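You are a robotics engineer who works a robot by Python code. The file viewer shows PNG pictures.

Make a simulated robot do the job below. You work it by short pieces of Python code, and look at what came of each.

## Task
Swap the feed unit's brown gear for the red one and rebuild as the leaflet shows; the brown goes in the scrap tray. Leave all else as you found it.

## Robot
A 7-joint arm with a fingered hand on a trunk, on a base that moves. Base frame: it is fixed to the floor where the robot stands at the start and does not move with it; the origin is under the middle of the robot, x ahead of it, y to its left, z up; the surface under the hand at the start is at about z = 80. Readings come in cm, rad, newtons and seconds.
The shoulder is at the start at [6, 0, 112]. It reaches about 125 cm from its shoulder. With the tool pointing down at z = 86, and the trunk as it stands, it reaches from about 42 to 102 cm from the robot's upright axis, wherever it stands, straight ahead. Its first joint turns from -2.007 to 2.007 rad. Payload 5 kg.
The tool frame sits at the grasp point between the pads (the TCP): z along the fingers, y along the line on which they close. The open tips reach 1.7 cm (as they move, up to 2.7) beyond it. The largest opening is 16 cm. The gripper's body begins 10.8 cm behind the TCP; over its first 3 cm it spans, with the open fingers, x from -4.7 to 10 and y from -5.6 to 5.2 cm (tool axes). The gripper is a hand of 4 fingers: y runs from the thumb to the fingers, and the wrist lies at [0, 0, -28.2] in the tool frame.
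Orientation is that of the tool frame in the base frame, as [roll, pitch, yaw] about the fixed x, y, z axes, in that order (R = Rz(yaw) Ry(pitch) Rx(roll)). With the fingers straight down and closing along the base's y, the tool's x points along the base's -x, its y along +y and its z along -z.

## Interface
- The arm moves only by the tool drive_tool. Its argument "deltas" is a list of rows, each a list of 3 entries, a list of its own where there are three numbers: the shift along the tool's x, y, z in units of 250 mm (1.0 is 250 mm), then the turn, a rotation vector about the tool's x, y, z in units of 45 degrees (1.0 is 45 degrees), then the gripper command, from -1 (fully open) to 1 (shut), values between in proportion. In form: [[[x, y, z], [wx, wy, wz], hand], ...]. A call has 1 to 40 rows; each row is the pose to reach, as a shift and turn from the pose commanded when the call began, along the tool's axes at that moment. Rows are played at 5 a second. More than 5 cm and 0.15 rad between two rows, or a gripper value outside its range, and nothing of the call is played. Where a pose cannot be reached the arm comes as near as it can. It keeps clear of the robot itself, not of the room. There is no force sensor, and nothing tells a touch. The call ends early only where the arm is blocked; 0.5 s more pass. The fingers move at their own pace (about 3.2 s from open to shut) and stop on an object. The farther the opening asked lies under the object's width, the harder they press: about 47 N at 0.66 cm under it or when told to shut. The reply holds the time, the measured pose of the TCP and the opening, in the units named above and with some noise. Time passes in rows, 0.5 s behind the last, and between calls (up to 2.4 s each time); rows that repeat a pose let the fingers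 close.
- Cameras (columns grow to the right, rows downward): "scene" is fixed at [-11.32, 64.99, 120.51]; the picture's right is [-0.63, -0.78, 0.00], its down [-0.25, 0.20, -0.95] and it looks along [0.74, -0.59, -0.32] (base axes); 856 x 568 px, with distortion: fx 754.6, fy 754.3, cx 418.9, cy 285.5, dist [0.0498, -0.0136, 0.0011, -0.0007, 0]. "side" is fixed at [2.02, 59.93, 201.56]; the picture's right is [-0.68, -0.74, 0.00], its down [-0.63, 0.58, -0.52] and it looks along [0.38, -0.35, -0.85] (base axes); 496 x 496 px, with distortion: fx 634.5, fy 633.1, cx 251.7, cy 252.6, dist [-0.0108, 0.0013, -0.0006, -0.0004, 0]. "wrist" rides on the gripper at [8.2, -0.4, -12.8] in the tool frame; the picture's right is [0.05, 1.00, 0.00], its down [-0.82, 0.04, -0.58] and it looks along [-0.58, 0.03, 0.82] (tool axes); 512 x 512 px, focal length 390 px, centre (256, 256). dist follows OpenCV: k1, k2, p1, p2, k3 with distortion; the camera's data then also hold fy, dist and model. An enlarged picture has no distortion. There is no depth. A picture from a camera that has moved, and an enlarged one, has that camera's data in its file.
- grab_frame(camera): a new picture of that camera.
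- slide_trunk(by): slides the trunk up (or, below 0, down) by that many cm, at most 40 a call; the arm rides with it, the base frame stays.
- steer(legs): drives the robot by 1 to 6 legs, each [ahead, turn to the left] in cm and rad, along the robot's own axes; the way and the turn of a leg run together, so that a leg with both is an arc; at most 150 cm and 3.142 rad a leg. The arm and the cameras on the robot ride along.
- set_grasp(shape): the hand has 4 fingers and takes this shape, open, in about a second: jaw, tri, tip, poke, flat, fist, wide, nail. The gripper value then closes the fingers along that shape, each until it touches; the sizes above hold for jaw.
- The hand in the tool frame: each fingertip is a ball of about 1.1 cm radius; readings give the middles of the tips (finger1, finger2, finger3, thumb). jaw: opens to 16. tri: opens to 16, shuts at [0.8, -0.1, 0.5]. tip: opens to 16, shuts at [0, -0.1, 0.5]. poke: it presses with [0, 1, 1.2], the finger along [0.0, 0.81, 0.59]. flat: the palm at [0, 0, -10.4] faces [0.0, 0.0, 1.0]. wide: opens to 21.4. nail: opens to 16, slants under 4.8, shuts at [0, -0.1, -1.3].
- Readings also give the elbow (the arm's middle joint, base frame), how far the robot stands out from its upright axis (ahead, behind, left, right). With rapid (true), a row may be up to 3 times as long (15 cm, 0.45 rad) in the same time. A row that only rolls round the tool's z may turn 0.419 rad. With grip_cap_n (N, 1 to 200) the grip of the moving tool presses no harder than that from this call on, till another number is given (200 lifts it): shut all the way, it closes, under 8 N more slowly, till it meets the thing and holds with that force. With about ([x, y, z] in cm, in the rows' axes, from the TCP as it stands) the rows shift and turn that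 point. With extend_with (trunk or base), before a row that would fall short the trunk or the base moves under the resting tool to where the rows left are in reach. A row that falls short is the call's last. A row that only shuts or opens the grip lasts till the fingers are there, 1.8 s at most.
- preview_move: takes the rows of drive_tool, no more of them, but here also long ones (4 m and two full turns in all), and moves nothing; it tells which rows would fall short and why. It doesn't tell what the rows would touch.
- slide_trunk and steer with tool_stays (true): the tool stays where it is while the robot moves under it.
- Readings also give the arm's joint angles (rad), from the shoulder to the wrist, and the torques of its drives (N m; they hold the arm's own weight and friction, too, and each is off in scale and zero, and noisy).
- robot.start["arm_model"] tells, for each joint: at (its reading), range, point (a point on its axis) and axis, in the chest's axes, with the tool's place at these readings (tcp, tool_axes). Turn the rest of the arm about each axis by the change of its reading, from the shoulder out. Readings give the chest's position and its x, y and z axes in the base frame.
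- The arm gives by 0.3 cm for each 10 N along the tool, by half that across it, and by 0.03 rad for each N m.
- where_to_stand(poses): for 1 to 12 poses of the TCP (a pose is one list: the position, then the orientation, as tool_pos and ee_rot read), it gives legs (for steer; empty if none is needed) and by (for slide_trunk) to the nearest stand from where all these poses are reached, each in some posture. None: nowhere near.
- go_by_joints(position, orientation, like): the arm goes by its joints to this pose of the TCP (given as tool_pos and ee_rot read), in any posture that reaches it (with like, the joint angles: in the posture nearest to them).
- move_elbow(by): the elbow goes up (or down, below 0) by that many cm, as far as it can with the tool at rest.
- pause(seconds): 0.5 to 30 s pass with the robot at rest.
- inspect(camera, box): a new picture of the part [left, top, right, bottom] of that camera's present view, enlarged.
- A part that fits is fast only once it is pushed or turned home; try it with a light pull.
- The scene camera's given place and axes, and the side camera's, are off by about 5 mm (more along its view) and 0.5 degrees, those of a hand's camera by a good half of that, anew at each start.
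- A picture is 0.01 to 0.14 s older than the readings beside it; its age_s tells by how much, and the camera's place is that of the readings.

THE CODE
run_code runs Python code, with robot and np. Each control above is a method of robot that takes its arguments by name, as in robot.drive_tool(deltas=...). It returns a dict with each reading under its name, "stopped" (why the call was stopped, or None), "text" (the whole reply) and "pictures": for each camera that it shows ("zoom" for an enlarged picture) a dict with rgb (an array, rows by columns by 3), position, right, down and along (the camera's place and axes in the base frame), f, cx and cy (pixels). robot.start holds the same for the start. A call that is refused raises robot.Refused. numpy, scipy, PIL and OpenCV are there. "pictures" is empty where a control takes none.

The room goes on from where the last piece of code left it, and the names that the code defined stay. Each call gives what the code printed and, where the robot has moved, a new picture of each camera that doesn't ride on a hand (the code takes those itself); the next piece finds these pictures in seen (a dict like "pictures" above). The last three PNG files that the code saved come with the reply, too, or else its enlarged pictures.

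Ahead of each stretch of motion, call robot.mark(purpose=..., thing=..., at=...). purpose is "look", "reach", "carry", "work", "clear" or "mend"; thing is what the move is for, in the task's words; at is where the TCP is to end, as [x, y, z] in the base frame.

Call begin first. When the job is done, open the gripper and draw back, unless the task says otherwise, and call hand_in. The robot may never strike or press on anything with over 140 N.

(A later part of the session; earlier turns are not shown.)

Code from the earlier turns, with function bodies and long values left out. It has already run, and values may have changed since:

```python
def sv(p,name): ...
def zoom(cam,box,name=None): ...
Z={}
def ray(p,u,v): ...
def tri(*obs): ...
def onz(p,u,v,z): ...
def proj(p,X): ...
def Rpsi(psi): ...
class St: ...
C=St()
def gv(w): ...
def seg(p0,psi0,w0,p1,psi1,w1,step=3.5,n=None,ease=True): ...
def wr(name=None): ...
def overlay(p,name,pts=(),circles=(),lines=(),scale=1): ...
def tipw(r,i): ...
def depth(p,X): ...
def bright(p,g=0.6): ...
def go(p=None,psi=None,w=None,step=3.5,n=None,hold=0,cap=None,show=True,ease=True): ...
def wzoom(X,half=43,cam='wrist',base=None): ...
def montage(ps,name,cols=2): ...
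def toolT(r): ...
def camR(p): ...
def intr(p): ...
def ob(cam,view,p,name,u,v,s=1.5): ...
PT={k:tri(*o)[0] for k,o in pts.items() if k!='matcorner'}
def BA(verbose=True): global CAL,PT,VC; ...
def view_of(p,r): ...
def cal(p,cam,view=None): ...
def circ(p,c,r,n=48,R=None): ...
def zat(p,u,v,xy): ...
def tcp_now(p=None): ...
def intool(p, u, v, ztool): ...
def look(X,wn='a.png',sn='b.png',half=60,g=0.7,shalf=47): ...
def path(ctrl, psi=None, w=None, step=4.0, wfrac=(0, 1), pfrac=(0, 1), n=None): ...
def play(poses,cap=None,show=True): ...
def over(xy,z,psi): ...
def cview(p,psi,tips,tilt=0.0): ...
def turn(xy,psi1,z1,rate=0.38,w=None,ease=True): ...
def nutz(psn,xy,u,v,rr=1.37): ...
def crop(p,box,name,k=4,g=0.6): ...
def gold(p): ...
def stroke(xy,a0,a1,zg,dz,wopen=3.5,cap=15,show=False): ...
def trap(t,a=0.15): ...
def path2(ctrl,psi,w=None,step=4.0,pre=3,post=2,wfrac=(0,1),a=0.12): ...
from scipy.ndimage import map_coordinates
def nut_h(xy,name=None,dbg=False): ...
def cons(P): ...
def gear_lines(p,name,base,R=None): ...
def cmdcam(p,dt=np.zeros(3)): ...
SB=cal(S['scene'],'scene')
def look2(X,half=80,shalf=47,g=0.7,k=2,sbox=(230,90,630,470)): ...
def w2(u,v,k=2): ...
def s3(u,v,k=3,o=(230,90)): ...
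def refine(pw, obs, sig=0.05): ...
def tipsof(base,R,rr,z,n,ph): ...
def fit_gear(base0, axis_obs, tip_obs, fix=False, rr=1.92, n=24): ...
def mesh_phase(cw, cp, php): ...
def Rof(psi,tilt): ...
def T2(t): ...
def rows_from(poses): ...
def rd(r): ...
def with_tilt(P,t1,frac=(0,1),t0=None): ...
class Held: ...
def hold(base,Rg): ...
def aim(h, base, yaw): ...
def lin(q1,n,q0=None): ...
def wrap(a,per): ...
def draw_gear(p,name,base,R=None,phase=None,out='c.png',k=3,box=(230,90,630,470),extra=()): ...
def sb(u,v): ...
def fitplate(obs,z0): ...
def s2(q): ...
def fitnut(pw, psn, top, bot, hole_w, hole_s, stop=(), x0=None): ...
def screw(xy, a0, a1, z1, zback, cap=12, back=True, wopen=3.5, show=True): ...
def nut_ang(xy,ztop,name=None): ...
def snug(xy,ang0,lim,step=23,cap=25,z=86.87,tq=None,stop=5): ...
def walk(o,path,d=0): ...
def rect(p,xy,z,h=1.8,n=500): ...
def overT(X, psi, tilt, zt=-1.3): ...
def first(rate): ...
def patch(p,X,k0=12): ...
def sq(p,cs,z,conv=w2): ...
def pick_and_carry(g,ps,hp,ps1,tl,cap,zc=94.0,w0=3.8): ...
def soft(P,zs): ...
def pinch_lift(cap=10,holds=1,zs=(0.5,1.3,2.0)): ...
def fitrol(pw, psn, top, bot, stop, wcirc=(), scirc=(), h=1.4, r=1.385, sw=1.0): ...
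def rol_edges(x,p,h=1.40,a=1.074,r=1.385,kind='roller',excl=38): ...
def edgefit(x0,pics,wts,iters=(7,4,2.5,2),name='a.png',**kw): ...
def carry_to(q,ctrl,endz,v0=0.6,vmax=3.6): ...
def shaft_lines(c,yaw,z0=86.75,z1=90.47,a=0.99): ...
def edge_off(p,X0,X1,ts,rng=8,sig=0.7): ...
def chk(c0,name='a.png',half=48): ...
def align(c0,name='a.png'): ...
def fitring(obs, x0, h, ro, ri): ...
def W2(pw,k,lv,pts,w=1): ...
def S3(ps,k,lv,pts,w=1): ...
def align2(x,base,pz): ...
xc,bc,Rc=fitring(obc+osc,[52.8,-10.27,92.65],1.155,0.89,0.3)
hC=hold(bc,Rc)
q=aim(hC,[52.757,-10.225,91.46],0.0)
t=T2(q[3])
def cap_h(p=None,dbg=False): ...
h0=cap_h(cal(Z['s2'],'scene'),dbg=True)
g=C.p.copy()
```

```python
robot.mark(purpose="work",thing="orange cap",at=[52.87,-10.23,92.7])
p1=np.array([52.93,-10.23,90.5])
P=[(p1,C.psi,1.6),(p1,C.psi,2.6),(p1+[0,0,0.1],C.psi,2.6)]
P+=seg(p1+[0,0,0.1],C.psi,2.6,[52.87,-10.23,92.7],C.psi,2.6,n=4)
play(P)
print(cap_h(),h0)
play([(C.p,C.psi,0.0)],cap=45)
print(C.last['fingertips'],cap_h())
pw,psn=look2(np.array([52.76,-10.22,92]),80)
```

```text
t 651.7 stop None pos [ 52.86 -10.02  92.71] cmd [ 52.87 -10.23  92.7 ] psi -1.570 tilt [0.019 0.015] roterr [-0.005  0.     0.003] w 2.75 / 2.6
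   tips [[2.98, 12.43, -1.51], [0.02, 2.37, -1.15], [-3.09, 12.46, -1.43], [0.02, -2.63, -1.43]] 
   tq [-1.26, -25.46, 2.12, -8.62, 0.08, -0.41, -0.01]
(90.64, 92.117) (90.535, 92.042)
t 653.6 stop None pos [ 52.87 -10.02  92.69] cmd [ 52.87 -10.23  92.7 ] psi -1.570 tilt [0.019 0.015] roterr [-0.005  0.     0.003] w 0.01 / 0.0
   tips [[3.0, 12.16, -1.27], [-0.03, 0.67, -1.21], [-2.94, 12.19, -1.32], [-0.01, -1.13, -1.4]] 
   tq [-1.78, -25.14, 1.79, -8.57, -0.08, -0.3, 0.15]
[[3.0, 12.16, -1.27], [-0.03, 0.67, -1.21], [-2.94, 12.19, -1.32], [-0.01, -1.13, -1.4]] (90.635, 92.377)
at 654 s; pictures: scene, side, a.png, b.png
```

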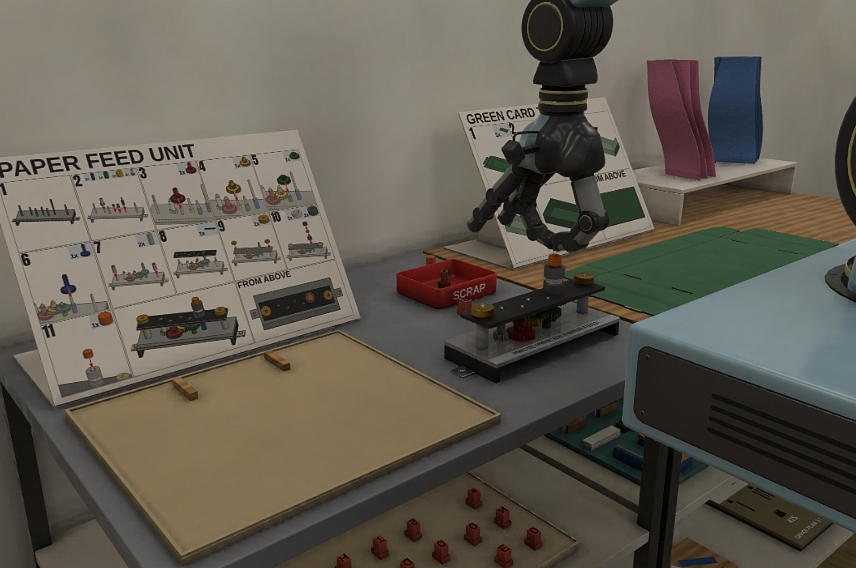

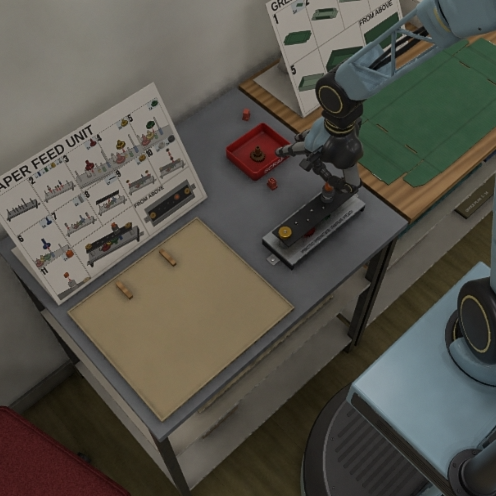

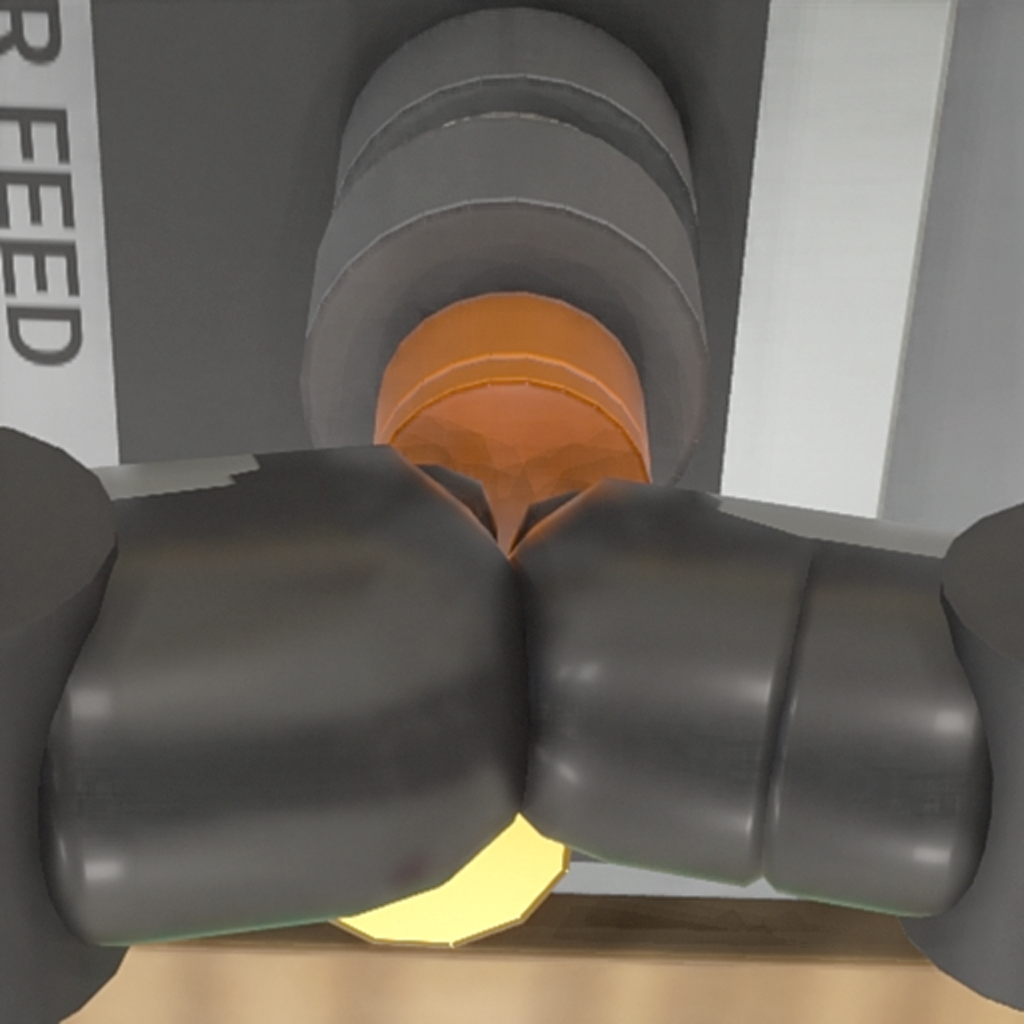

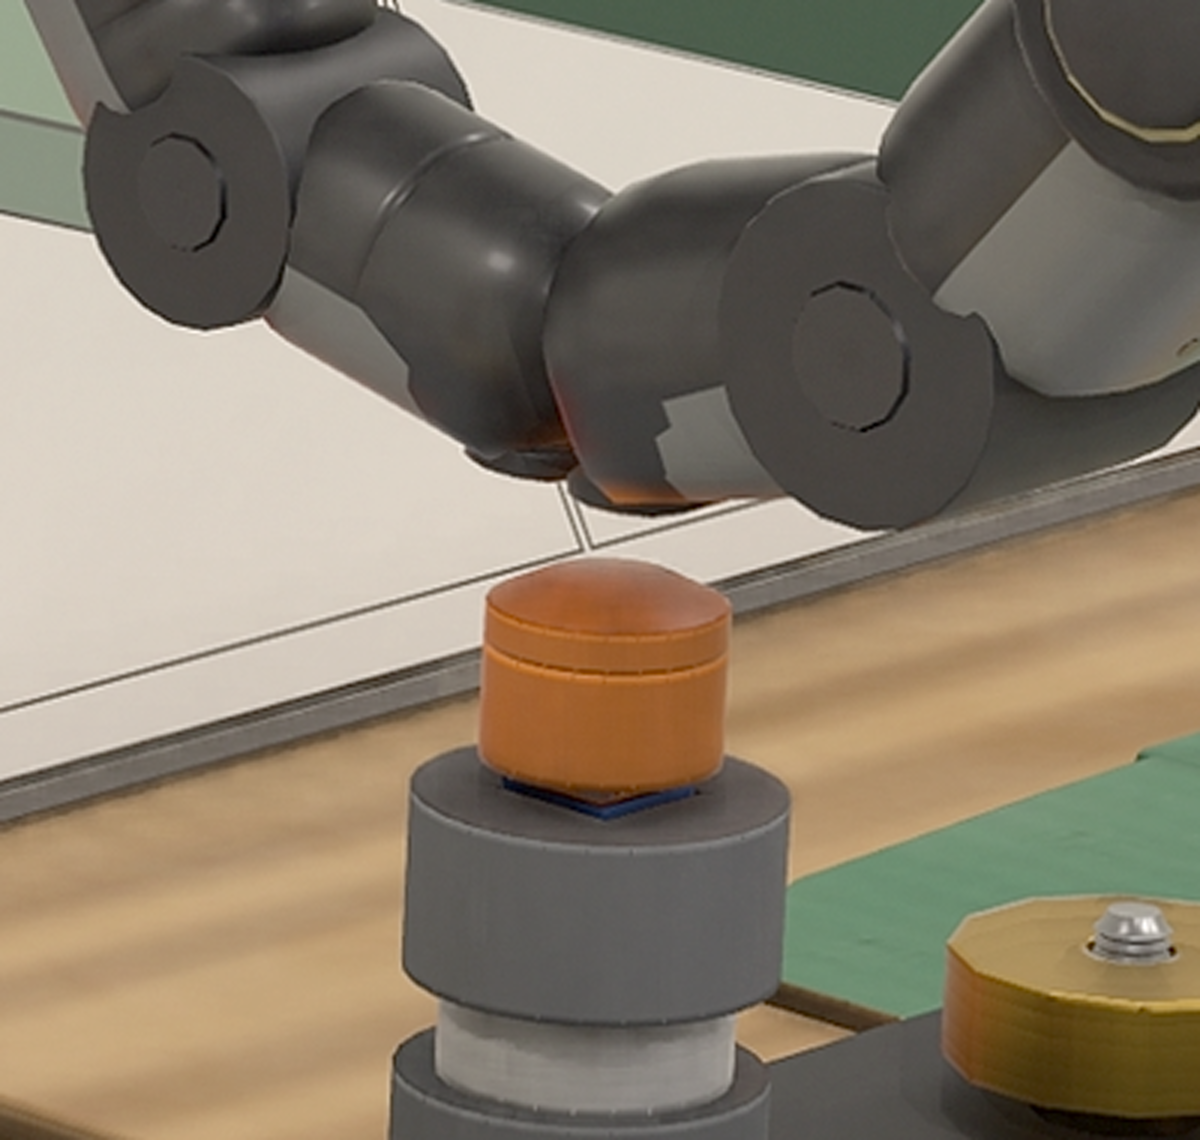

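```python
robot.mark(purpose="work",thing="orange cap",at=[52.87,-10.33,91.4])
P=[(np.array([52.87,-10.31,92.35]),C.psi,0.0),(np.array([52.87,-10.33,92.0]),C.psi,0.0),(np.array([52.87,-10.33,91.7]),C.psi,0.0),(np.array([52.87,-10.33,91.4]),C.psi,0.0)]
play(P)
print(cap_h(dbg=True),h0)
pw,psn=look2(np.array([52.76,-10.22,91]),80)
```

```text
t 654.9 stop None pos [ 53.04 -10.28  91.69] cmd [ 52.87 -10.33  91.4 ] psi -1.570 tilt [0.019 0.015] roterr [-0.005  0.     0.003] w 0.01 / 0.0
   tips [[2.99, 9.63, 0.4], [0.03, 0.62, -1.28], [-2.99, 9.73, 0.44], [-0.05, -0.95, -1.57]] 
   tq [-0.81, -22.84, 1.68, -7.09, -0.06, -0.31, -0.04]
[90.6   90.59  90.6   90.6   90.6   90.6   90.595] [91.545 91.745 91.77  91.565]
(90.6, 91.655) (90.535, 92.042)
at 655 s; pictures: scene, side, a.png, b.png
```

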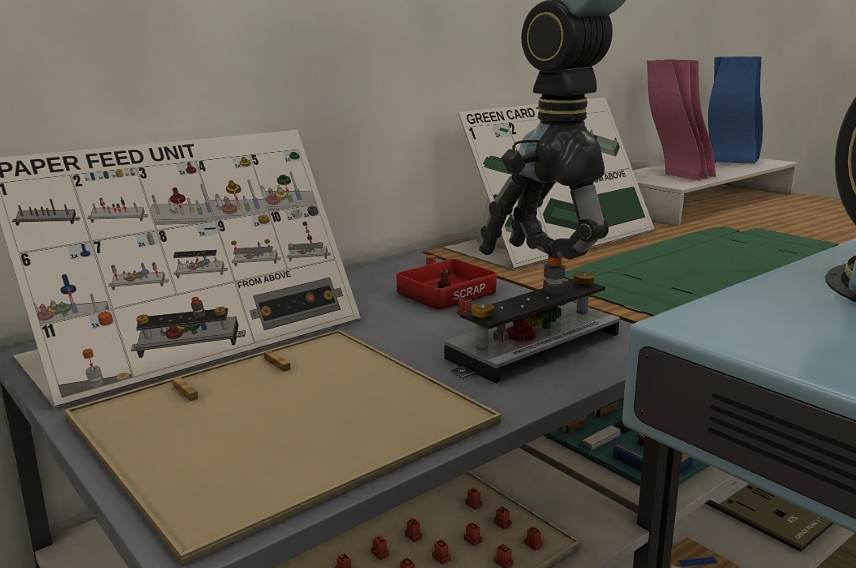

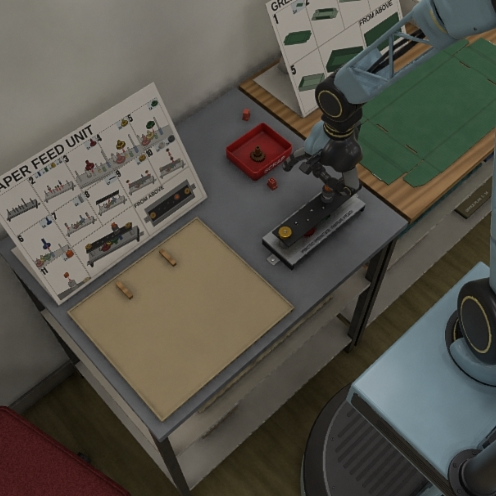

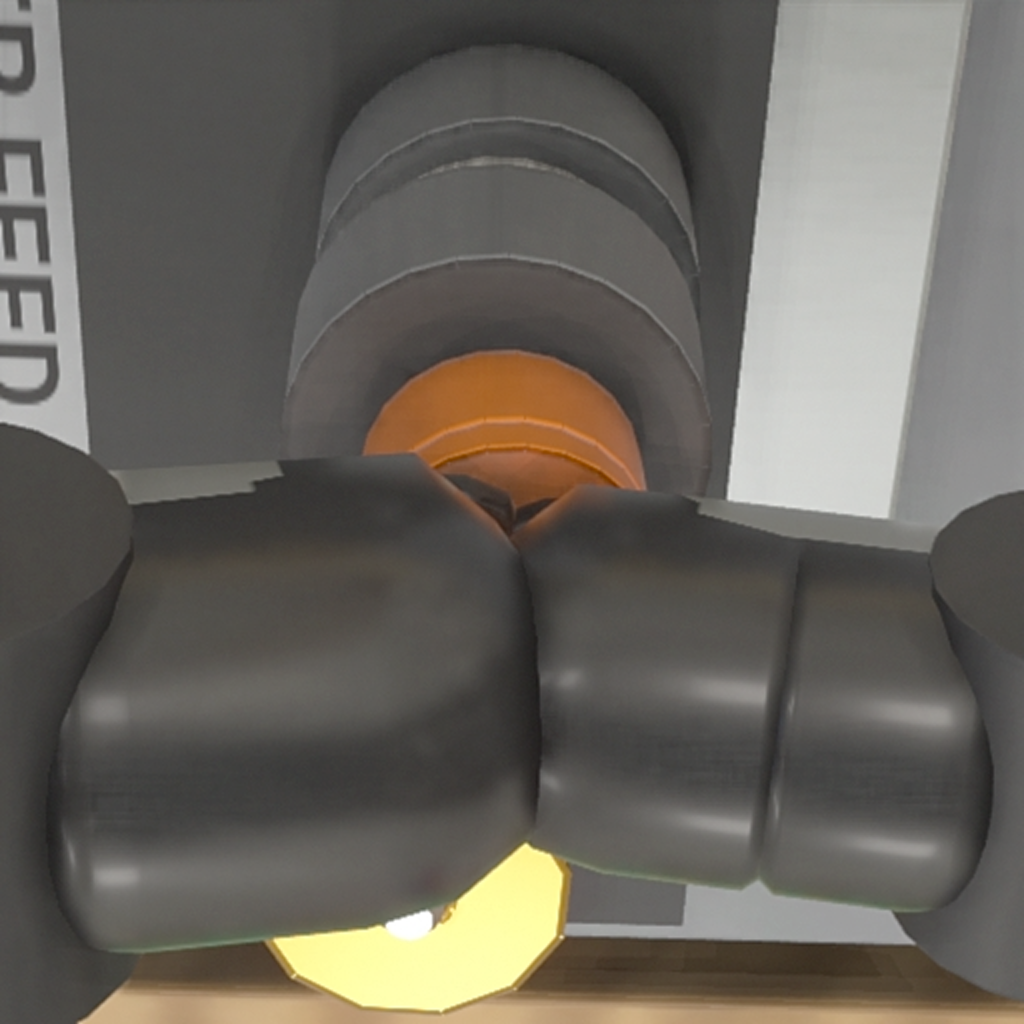

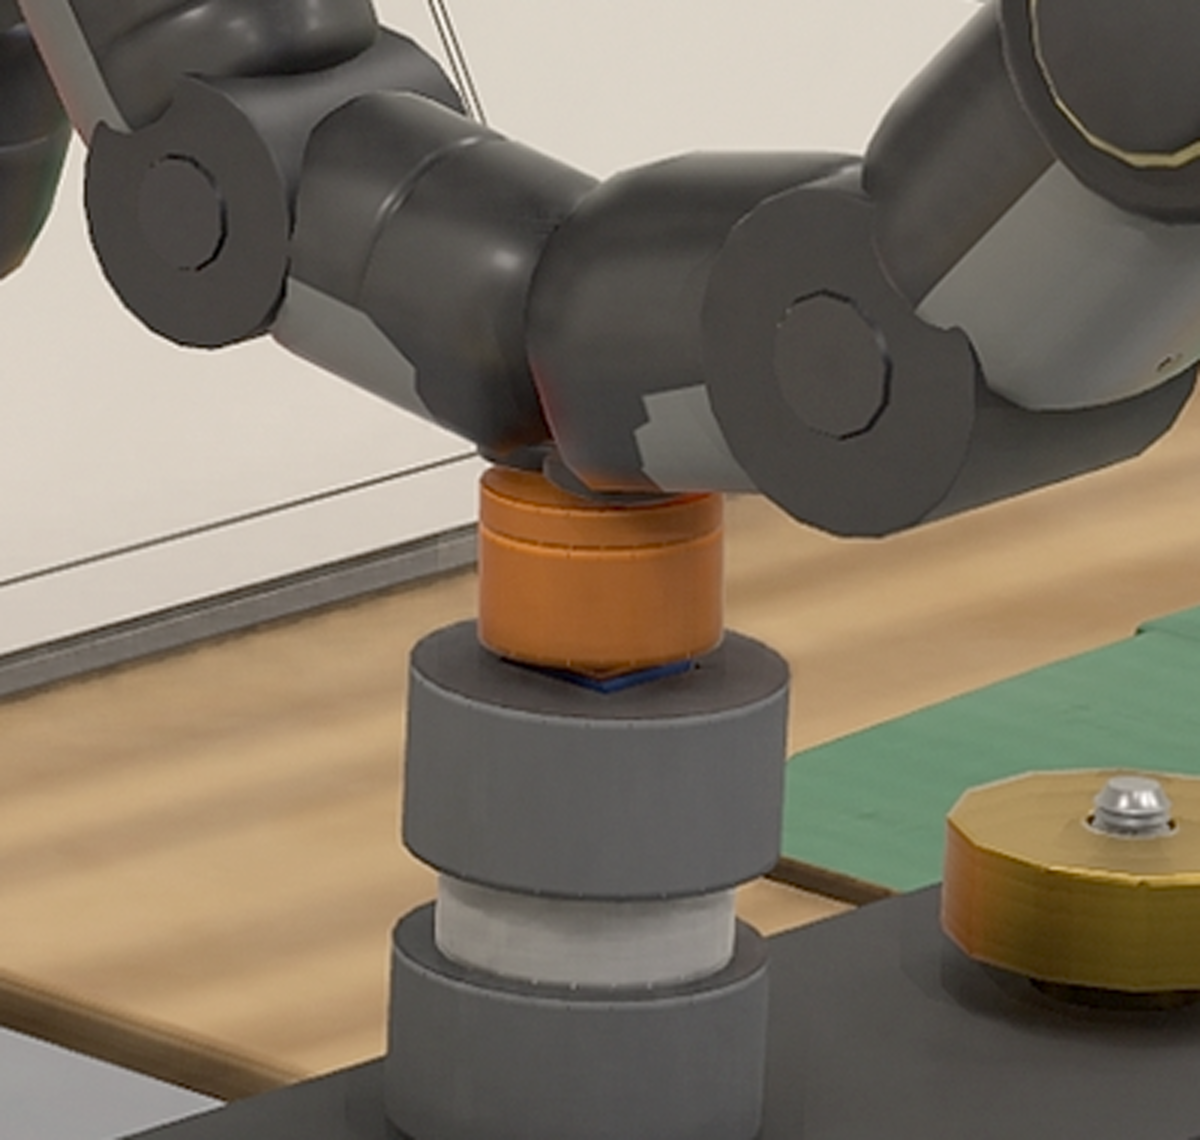

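```python
robot.mark(purpose="work",thing="orange cap",at=[52.8,-10.33,90.85])
P=[(np.array([52.83,-10.33,91.1]),C.psi,0.0),(np.array([52.8,-10.33,90.85]),C.psi,0.0)]
play(P)
print(cap_h(dbg=True),h0)
pw,psn=look2(np.array([52.76,-10.22,91]),80)
```

```text
t 655.6 stop None pos [ 53.03 -10.18  91.34] cmd [ 52.8  -10.33  90.85] psi -1.570 tilt [0.019 0.015] roterr [-0.005 -0.005  0.002] w 0.01 / 0.0
   tips [[2.99, 9.53, 0.5], [-0.02, 0.6, -1.38], [-3.05, 9.53, 0.46], [-0.05, -0.95, -1.57]] 
   tq [-2.9, -15.67, 1.28, -3.21, 0.28, -0.23, -0.01]
[90.515 90.52  90.52  90.525 90.52  90.515 90.515] [91.625 91.645 91.665 91.5  ]
(90.52, 91.635) (90.535, 92.042)
at 656 s; pictures: scene, side, a.png, b.png
```

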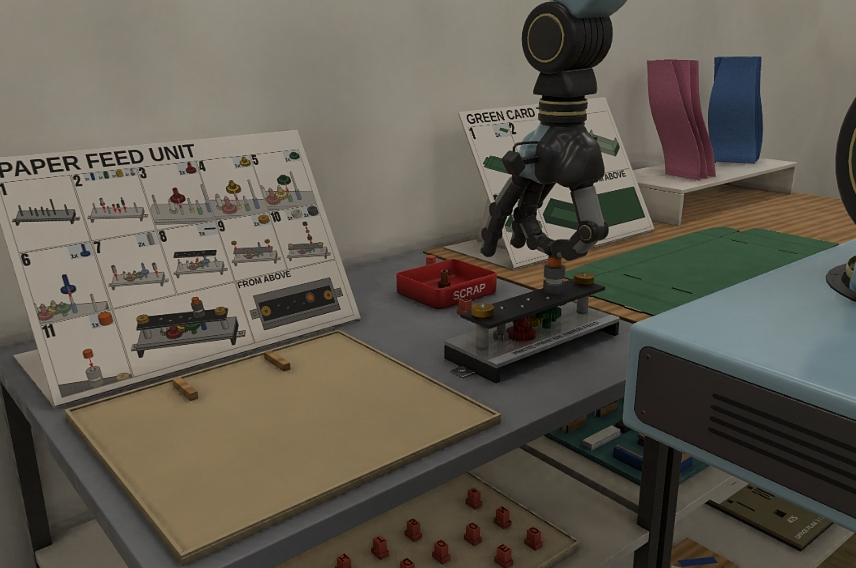

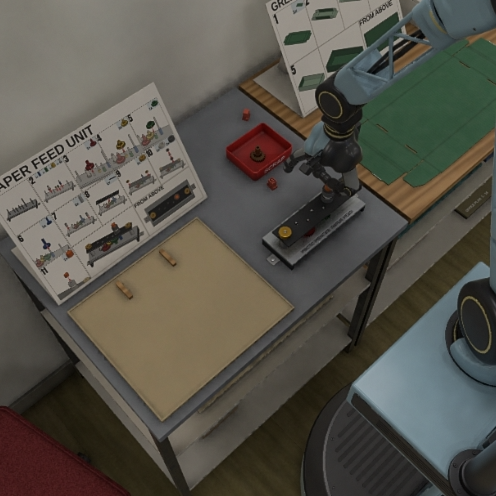

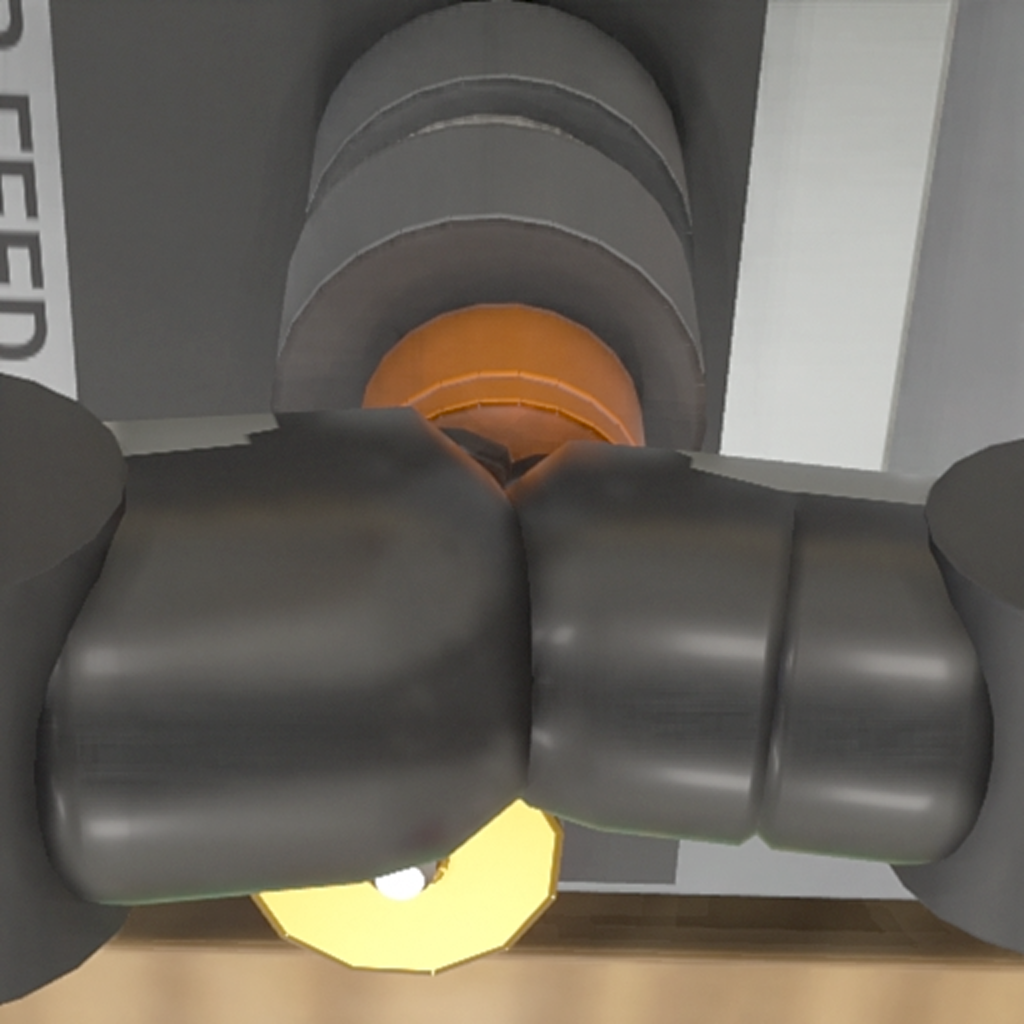

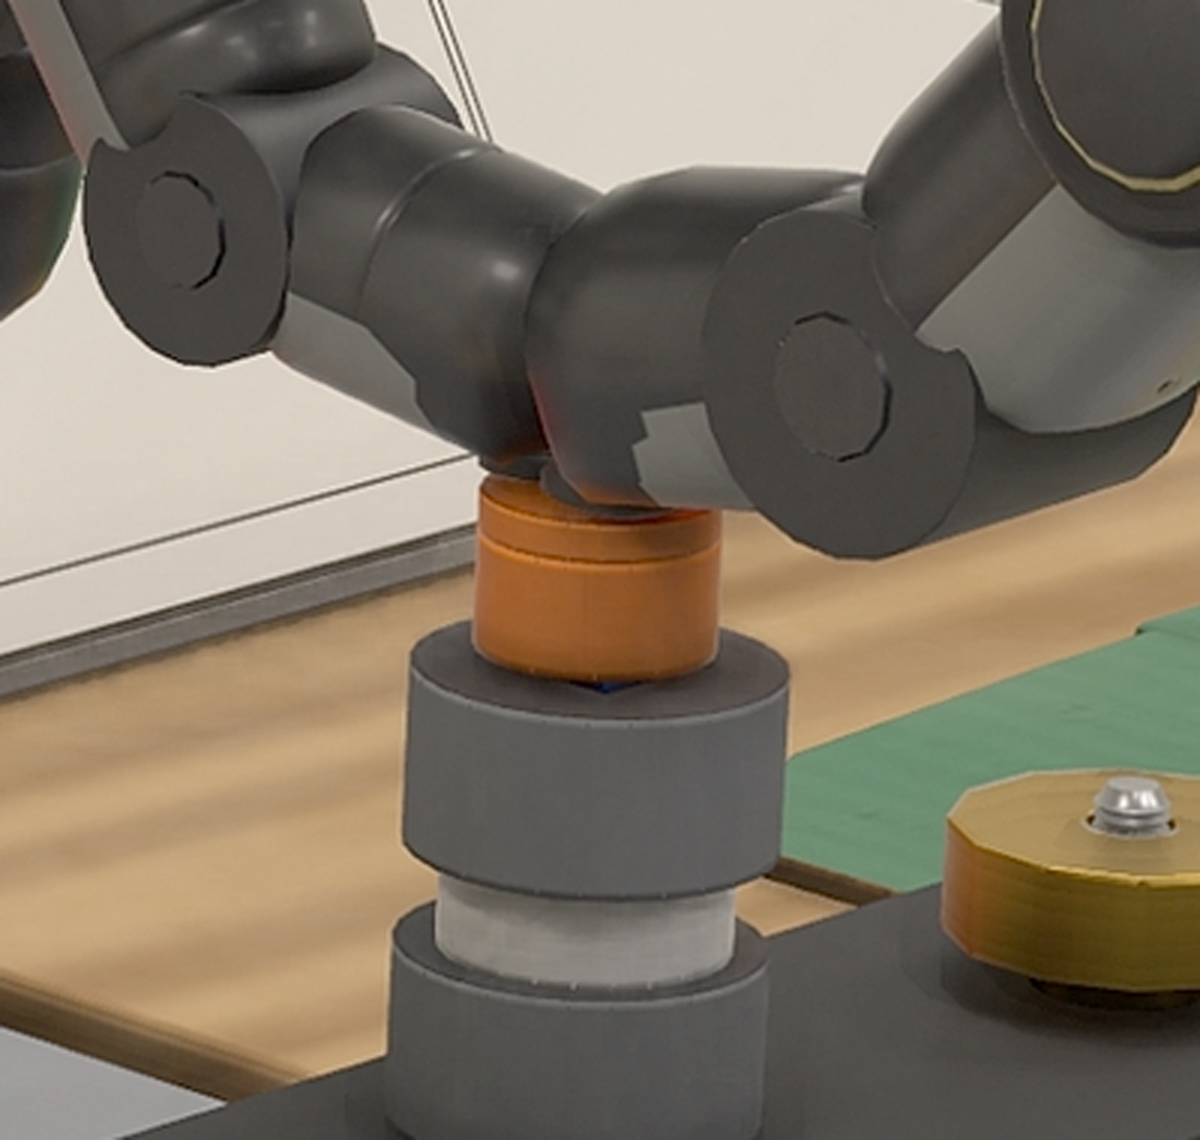

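```python
robot.mark(purpose="reach",thing="orange cap",at=[52.95,-10.25,90.62])
P=[(np.array([52.85,-10.31,91.6]),C.psi,0.0),(np.array([52.88,-10.29,92.3]),C.psi,0.0),(np.array([52.92,-10.27,92.45]),C.psi,1.4),(np.array([52.95,-10.25,92.45]),C.psi,2.8),(np.array([52.95,-10.25,92.35]),C.psi,2.8)]
P+=seg([52.95,-10.25,92.35],C.psi,2.8,[52.95,-10.25,90.62],C.psi,2.8,n=5)
play(P)
print(cap_h(dbg=True),h0)
pw,psn=look2(np.array([52.76,-10.22,91]),80)
```

```text
t 658.7 stop None pos [ 53.12 -10.14  90.66] cmd [ 52.95 -10.25  90.62] psi -1.570 tilt [0.019 0.015] roterr [-0.002  0.     0.001] w 2.68 / 2.8
   tips [[3.02, 12.5, -1.51], [0.02, 2.46, -1.19], [-2.99, 12.46, -1.51], [0.0, -2.67, -1.39]] 
   tq [-1.08, -27.21, 1.76, -8.37, -0.18, -0.51, -0.05]
[90.52  90.53  90.525 90.53  90.525 90.52  90.52 ] [92.03  92.03  92.025 92.015]
(90.525, 92.027) (90.535, 92.042)
at 659 s; pictures: scene, side, a.png, b.png
```

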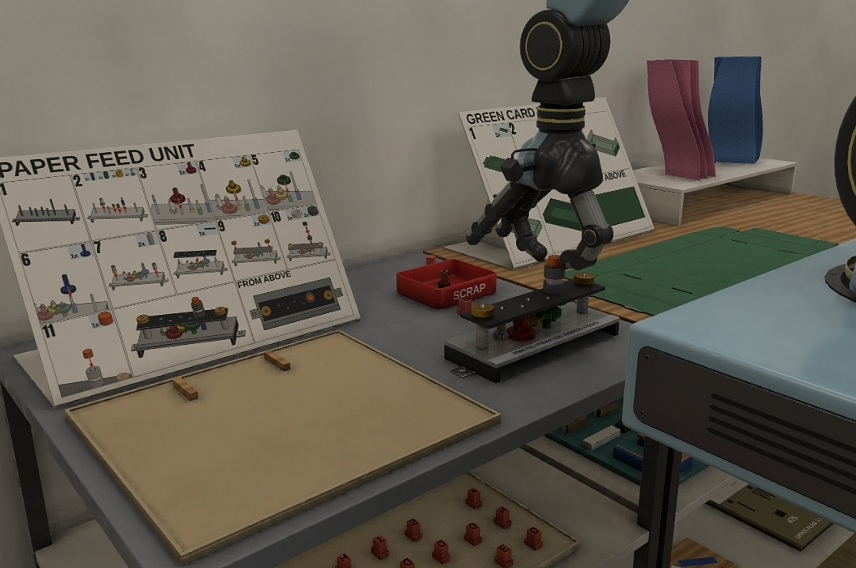

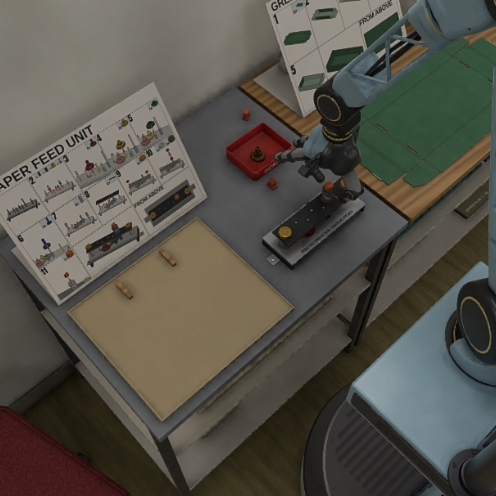

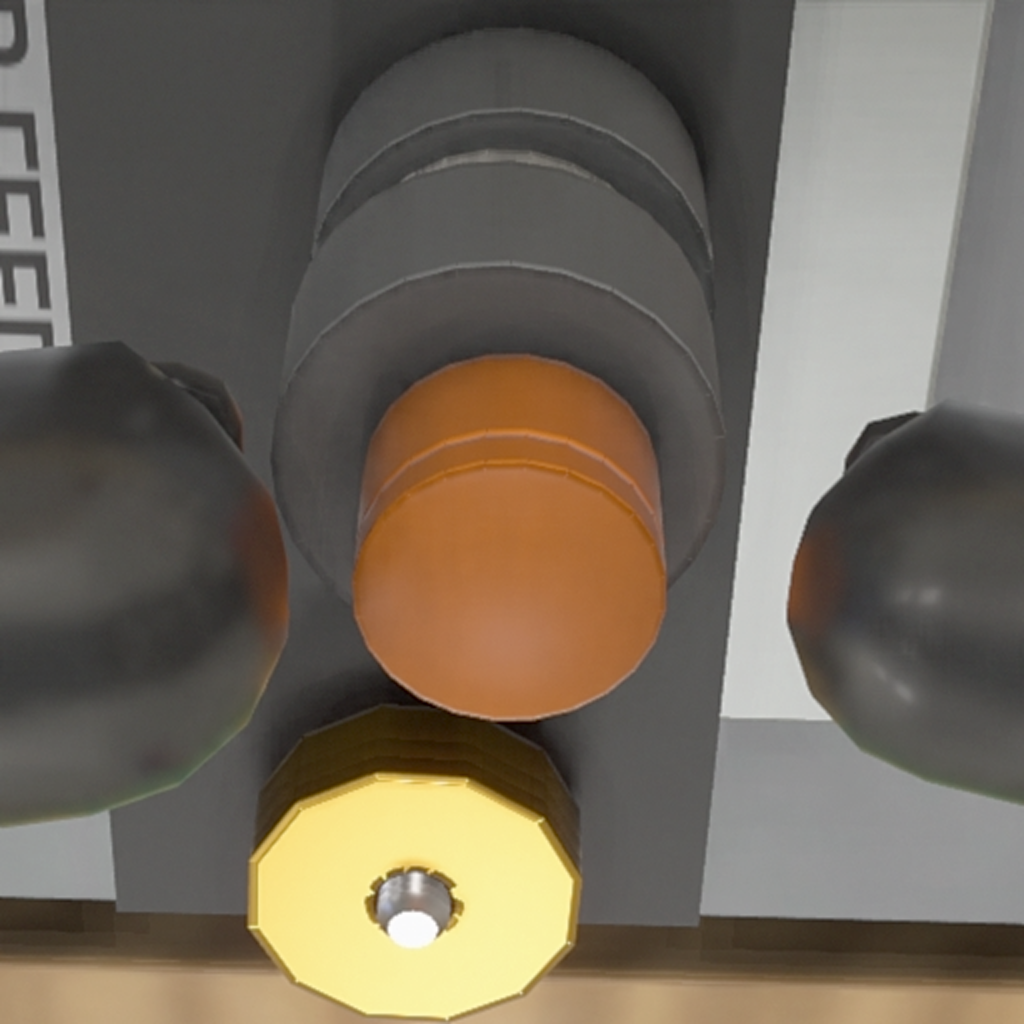

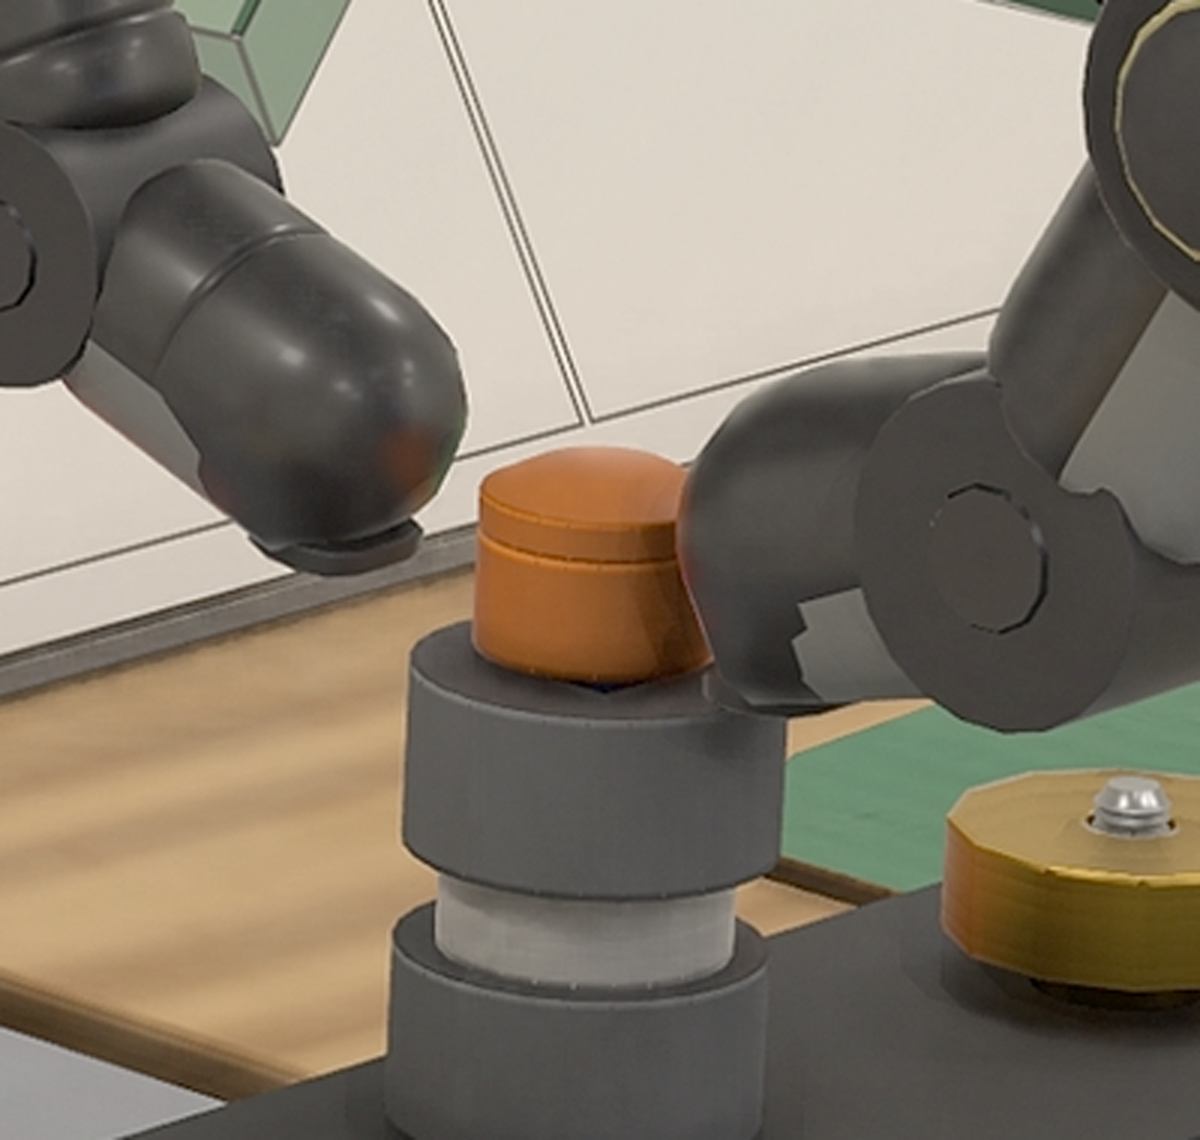

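```python
robot.mark(purpose="work",thing="orange cap",at=[52.83,-10.25,90.82])
p1=np.array([52.83,-10.25,90.62])
play([(p1,C.psi,1.9),(p1,C.psi,0.0),(p1,C.psi,0.0),(p1,C.psi,0.0)],cap=4)
print(cap_h(),h0)
pw,psn=look2(np.array([52.76,-10.22,91]),80)
```

```text
t 660.8 stop None pos [ 52.93 -10.05  90.54] cmd [ 52.83 -10.25  90.62] psi -1.570 tilt [0.019 0.015] roterr [-0.002  0.     0.001] w 1.43 / 0.0
   tips [[3.01, 11.33, -0.59], [0.09, 1.69, -1.13], [-2.98, 10.69, -0.23], [0.0, -2.09, -1.29]] 
   tq [-1.14, -26.78, 1.33, -7.65, -0.08, 0.0, 0.05]
(90.525, 92.025) (90.535, 92.042)
at 661 s; pictures: scene, side, a.png, b.png
```

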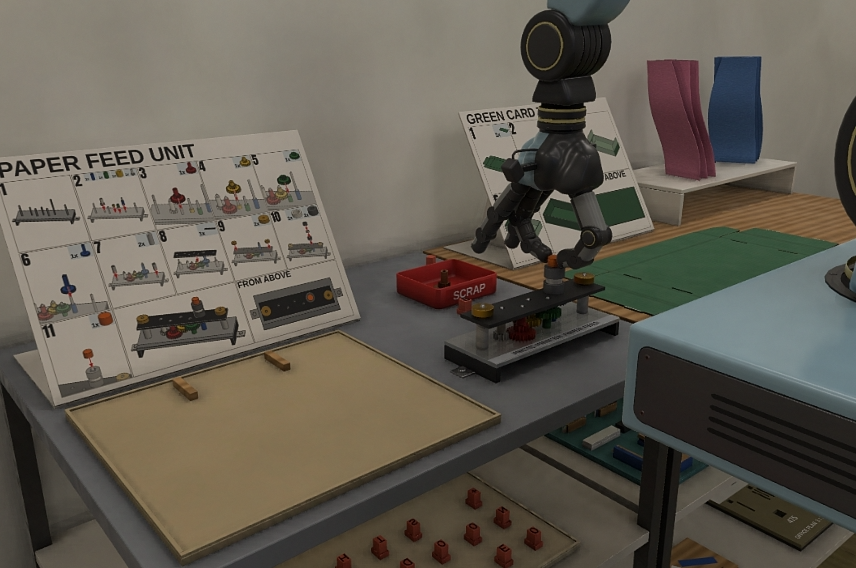

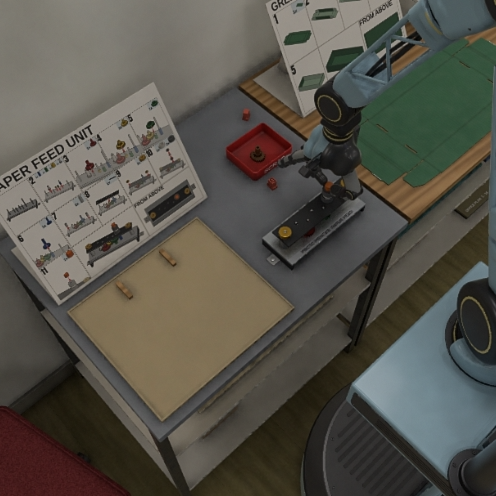

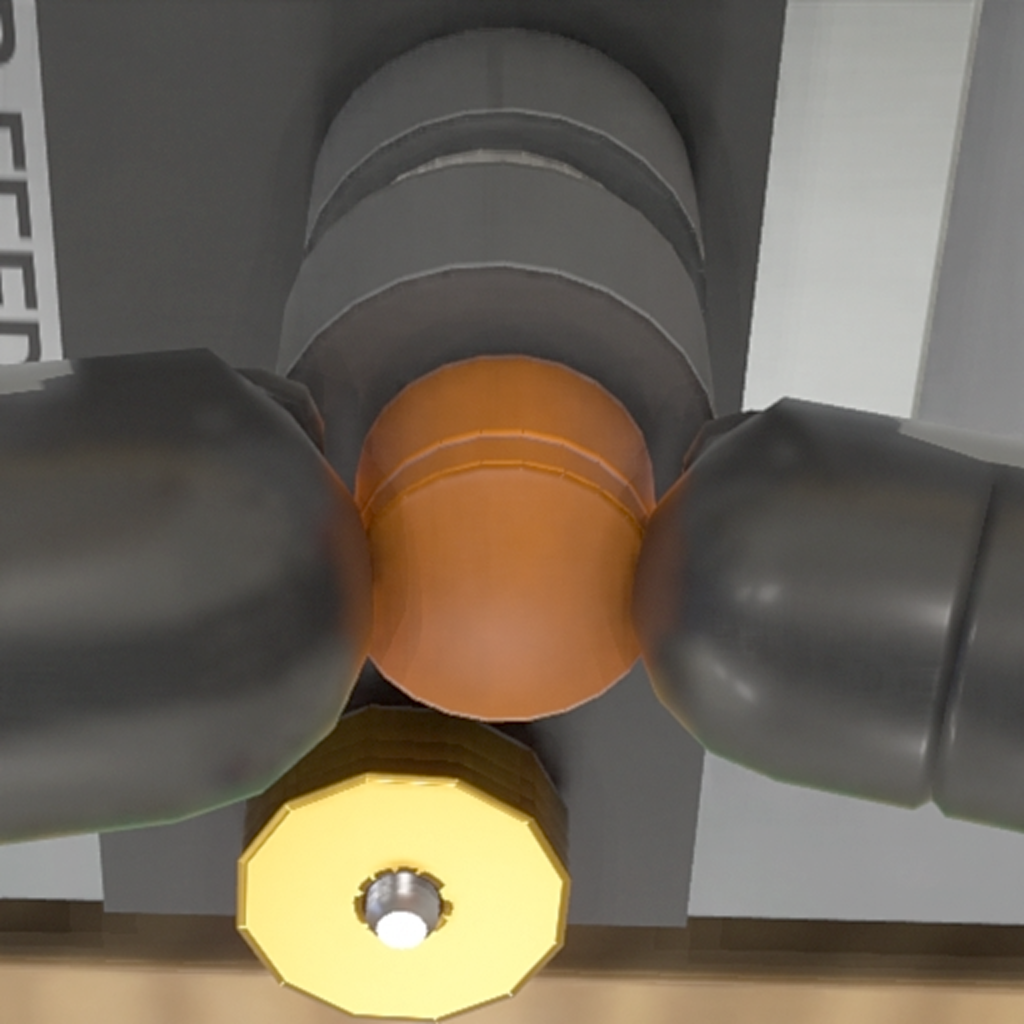

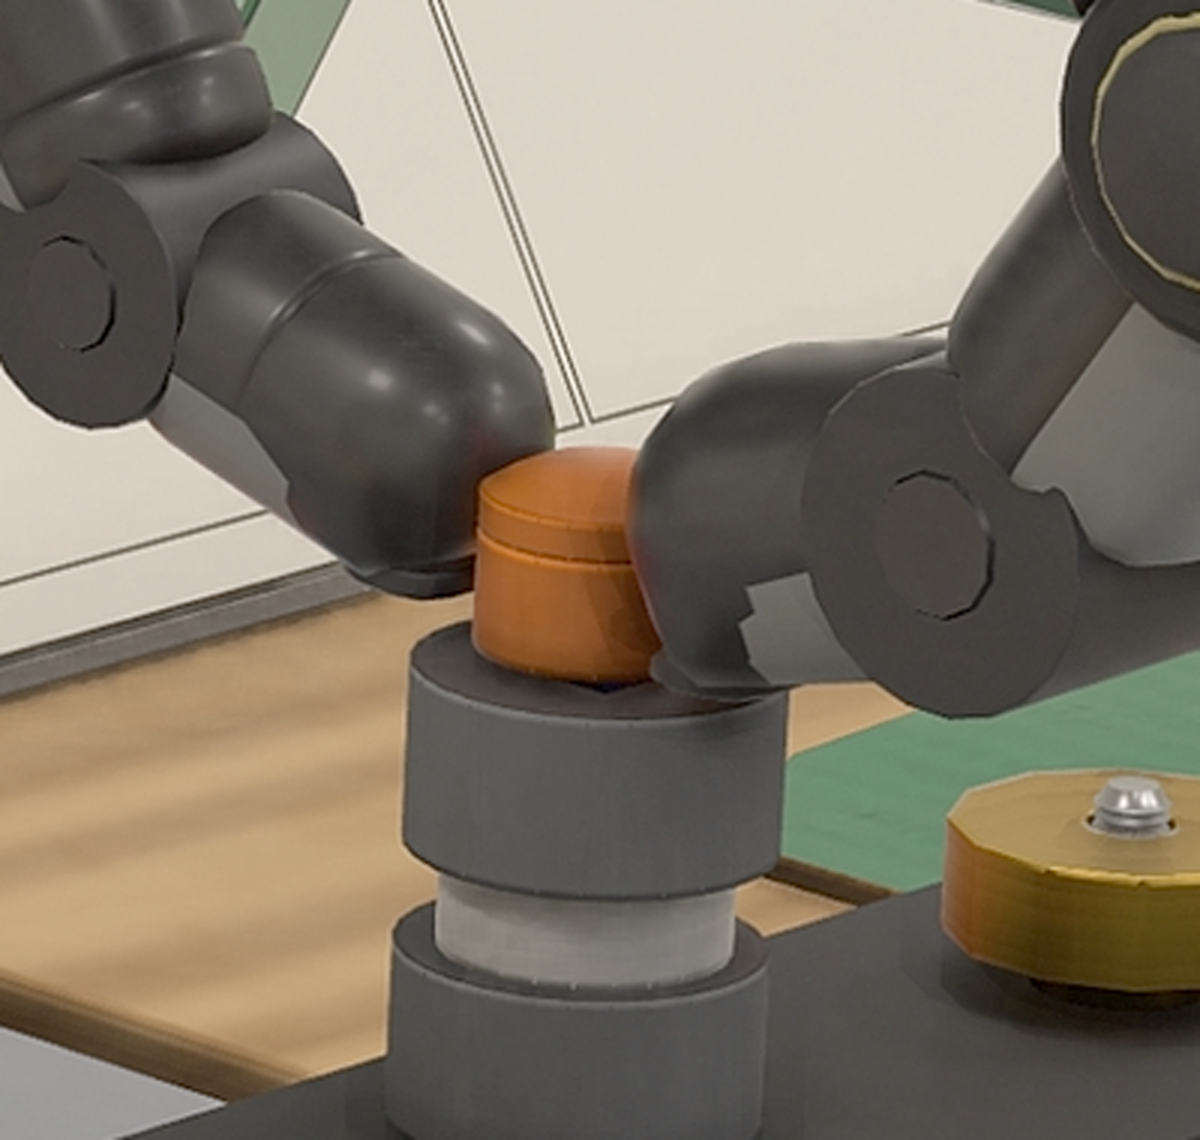

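```python
robot.mark(purpose="work",thing="orange cap",at=[52.83,-10.25,90.82])
play([(p1+[0,0,0.1],C.psi,0.0),(p1+[0,0,0.2],C.psi,0.0)])
print(cap_h(dbg=True),h0)
pw,psn=look2(np.array([52.76,-10.22,91]),80)
```

```text
t 661.7 stop None pos [ 52.99 -10.19  90.87] cmd [ 52.83 -10.25  90.82] psi -1.570 tilt [0.019 0.015] roterr [-0.002  0.     0.001] w 1.36 / 0.0
   tips [[3.04, 10.96, -0.32], [0.09, 1.69, -1.13], [-2.99, 10.5, -0.1], [0.07, -1.99, -1.47]] 
   tq [-2.36, -26.14, 1.87, -7.33, -0.01, 0.28, 0.02]
[90.515 90.53  90.525 90.525 90.525 90.52  90.52 ] [92.03  92.025 92.015 92.005]
(90.525, 92.02) (90.535, 92.042)
at 662 s; pictures: scene, side, a.png, b.png
```

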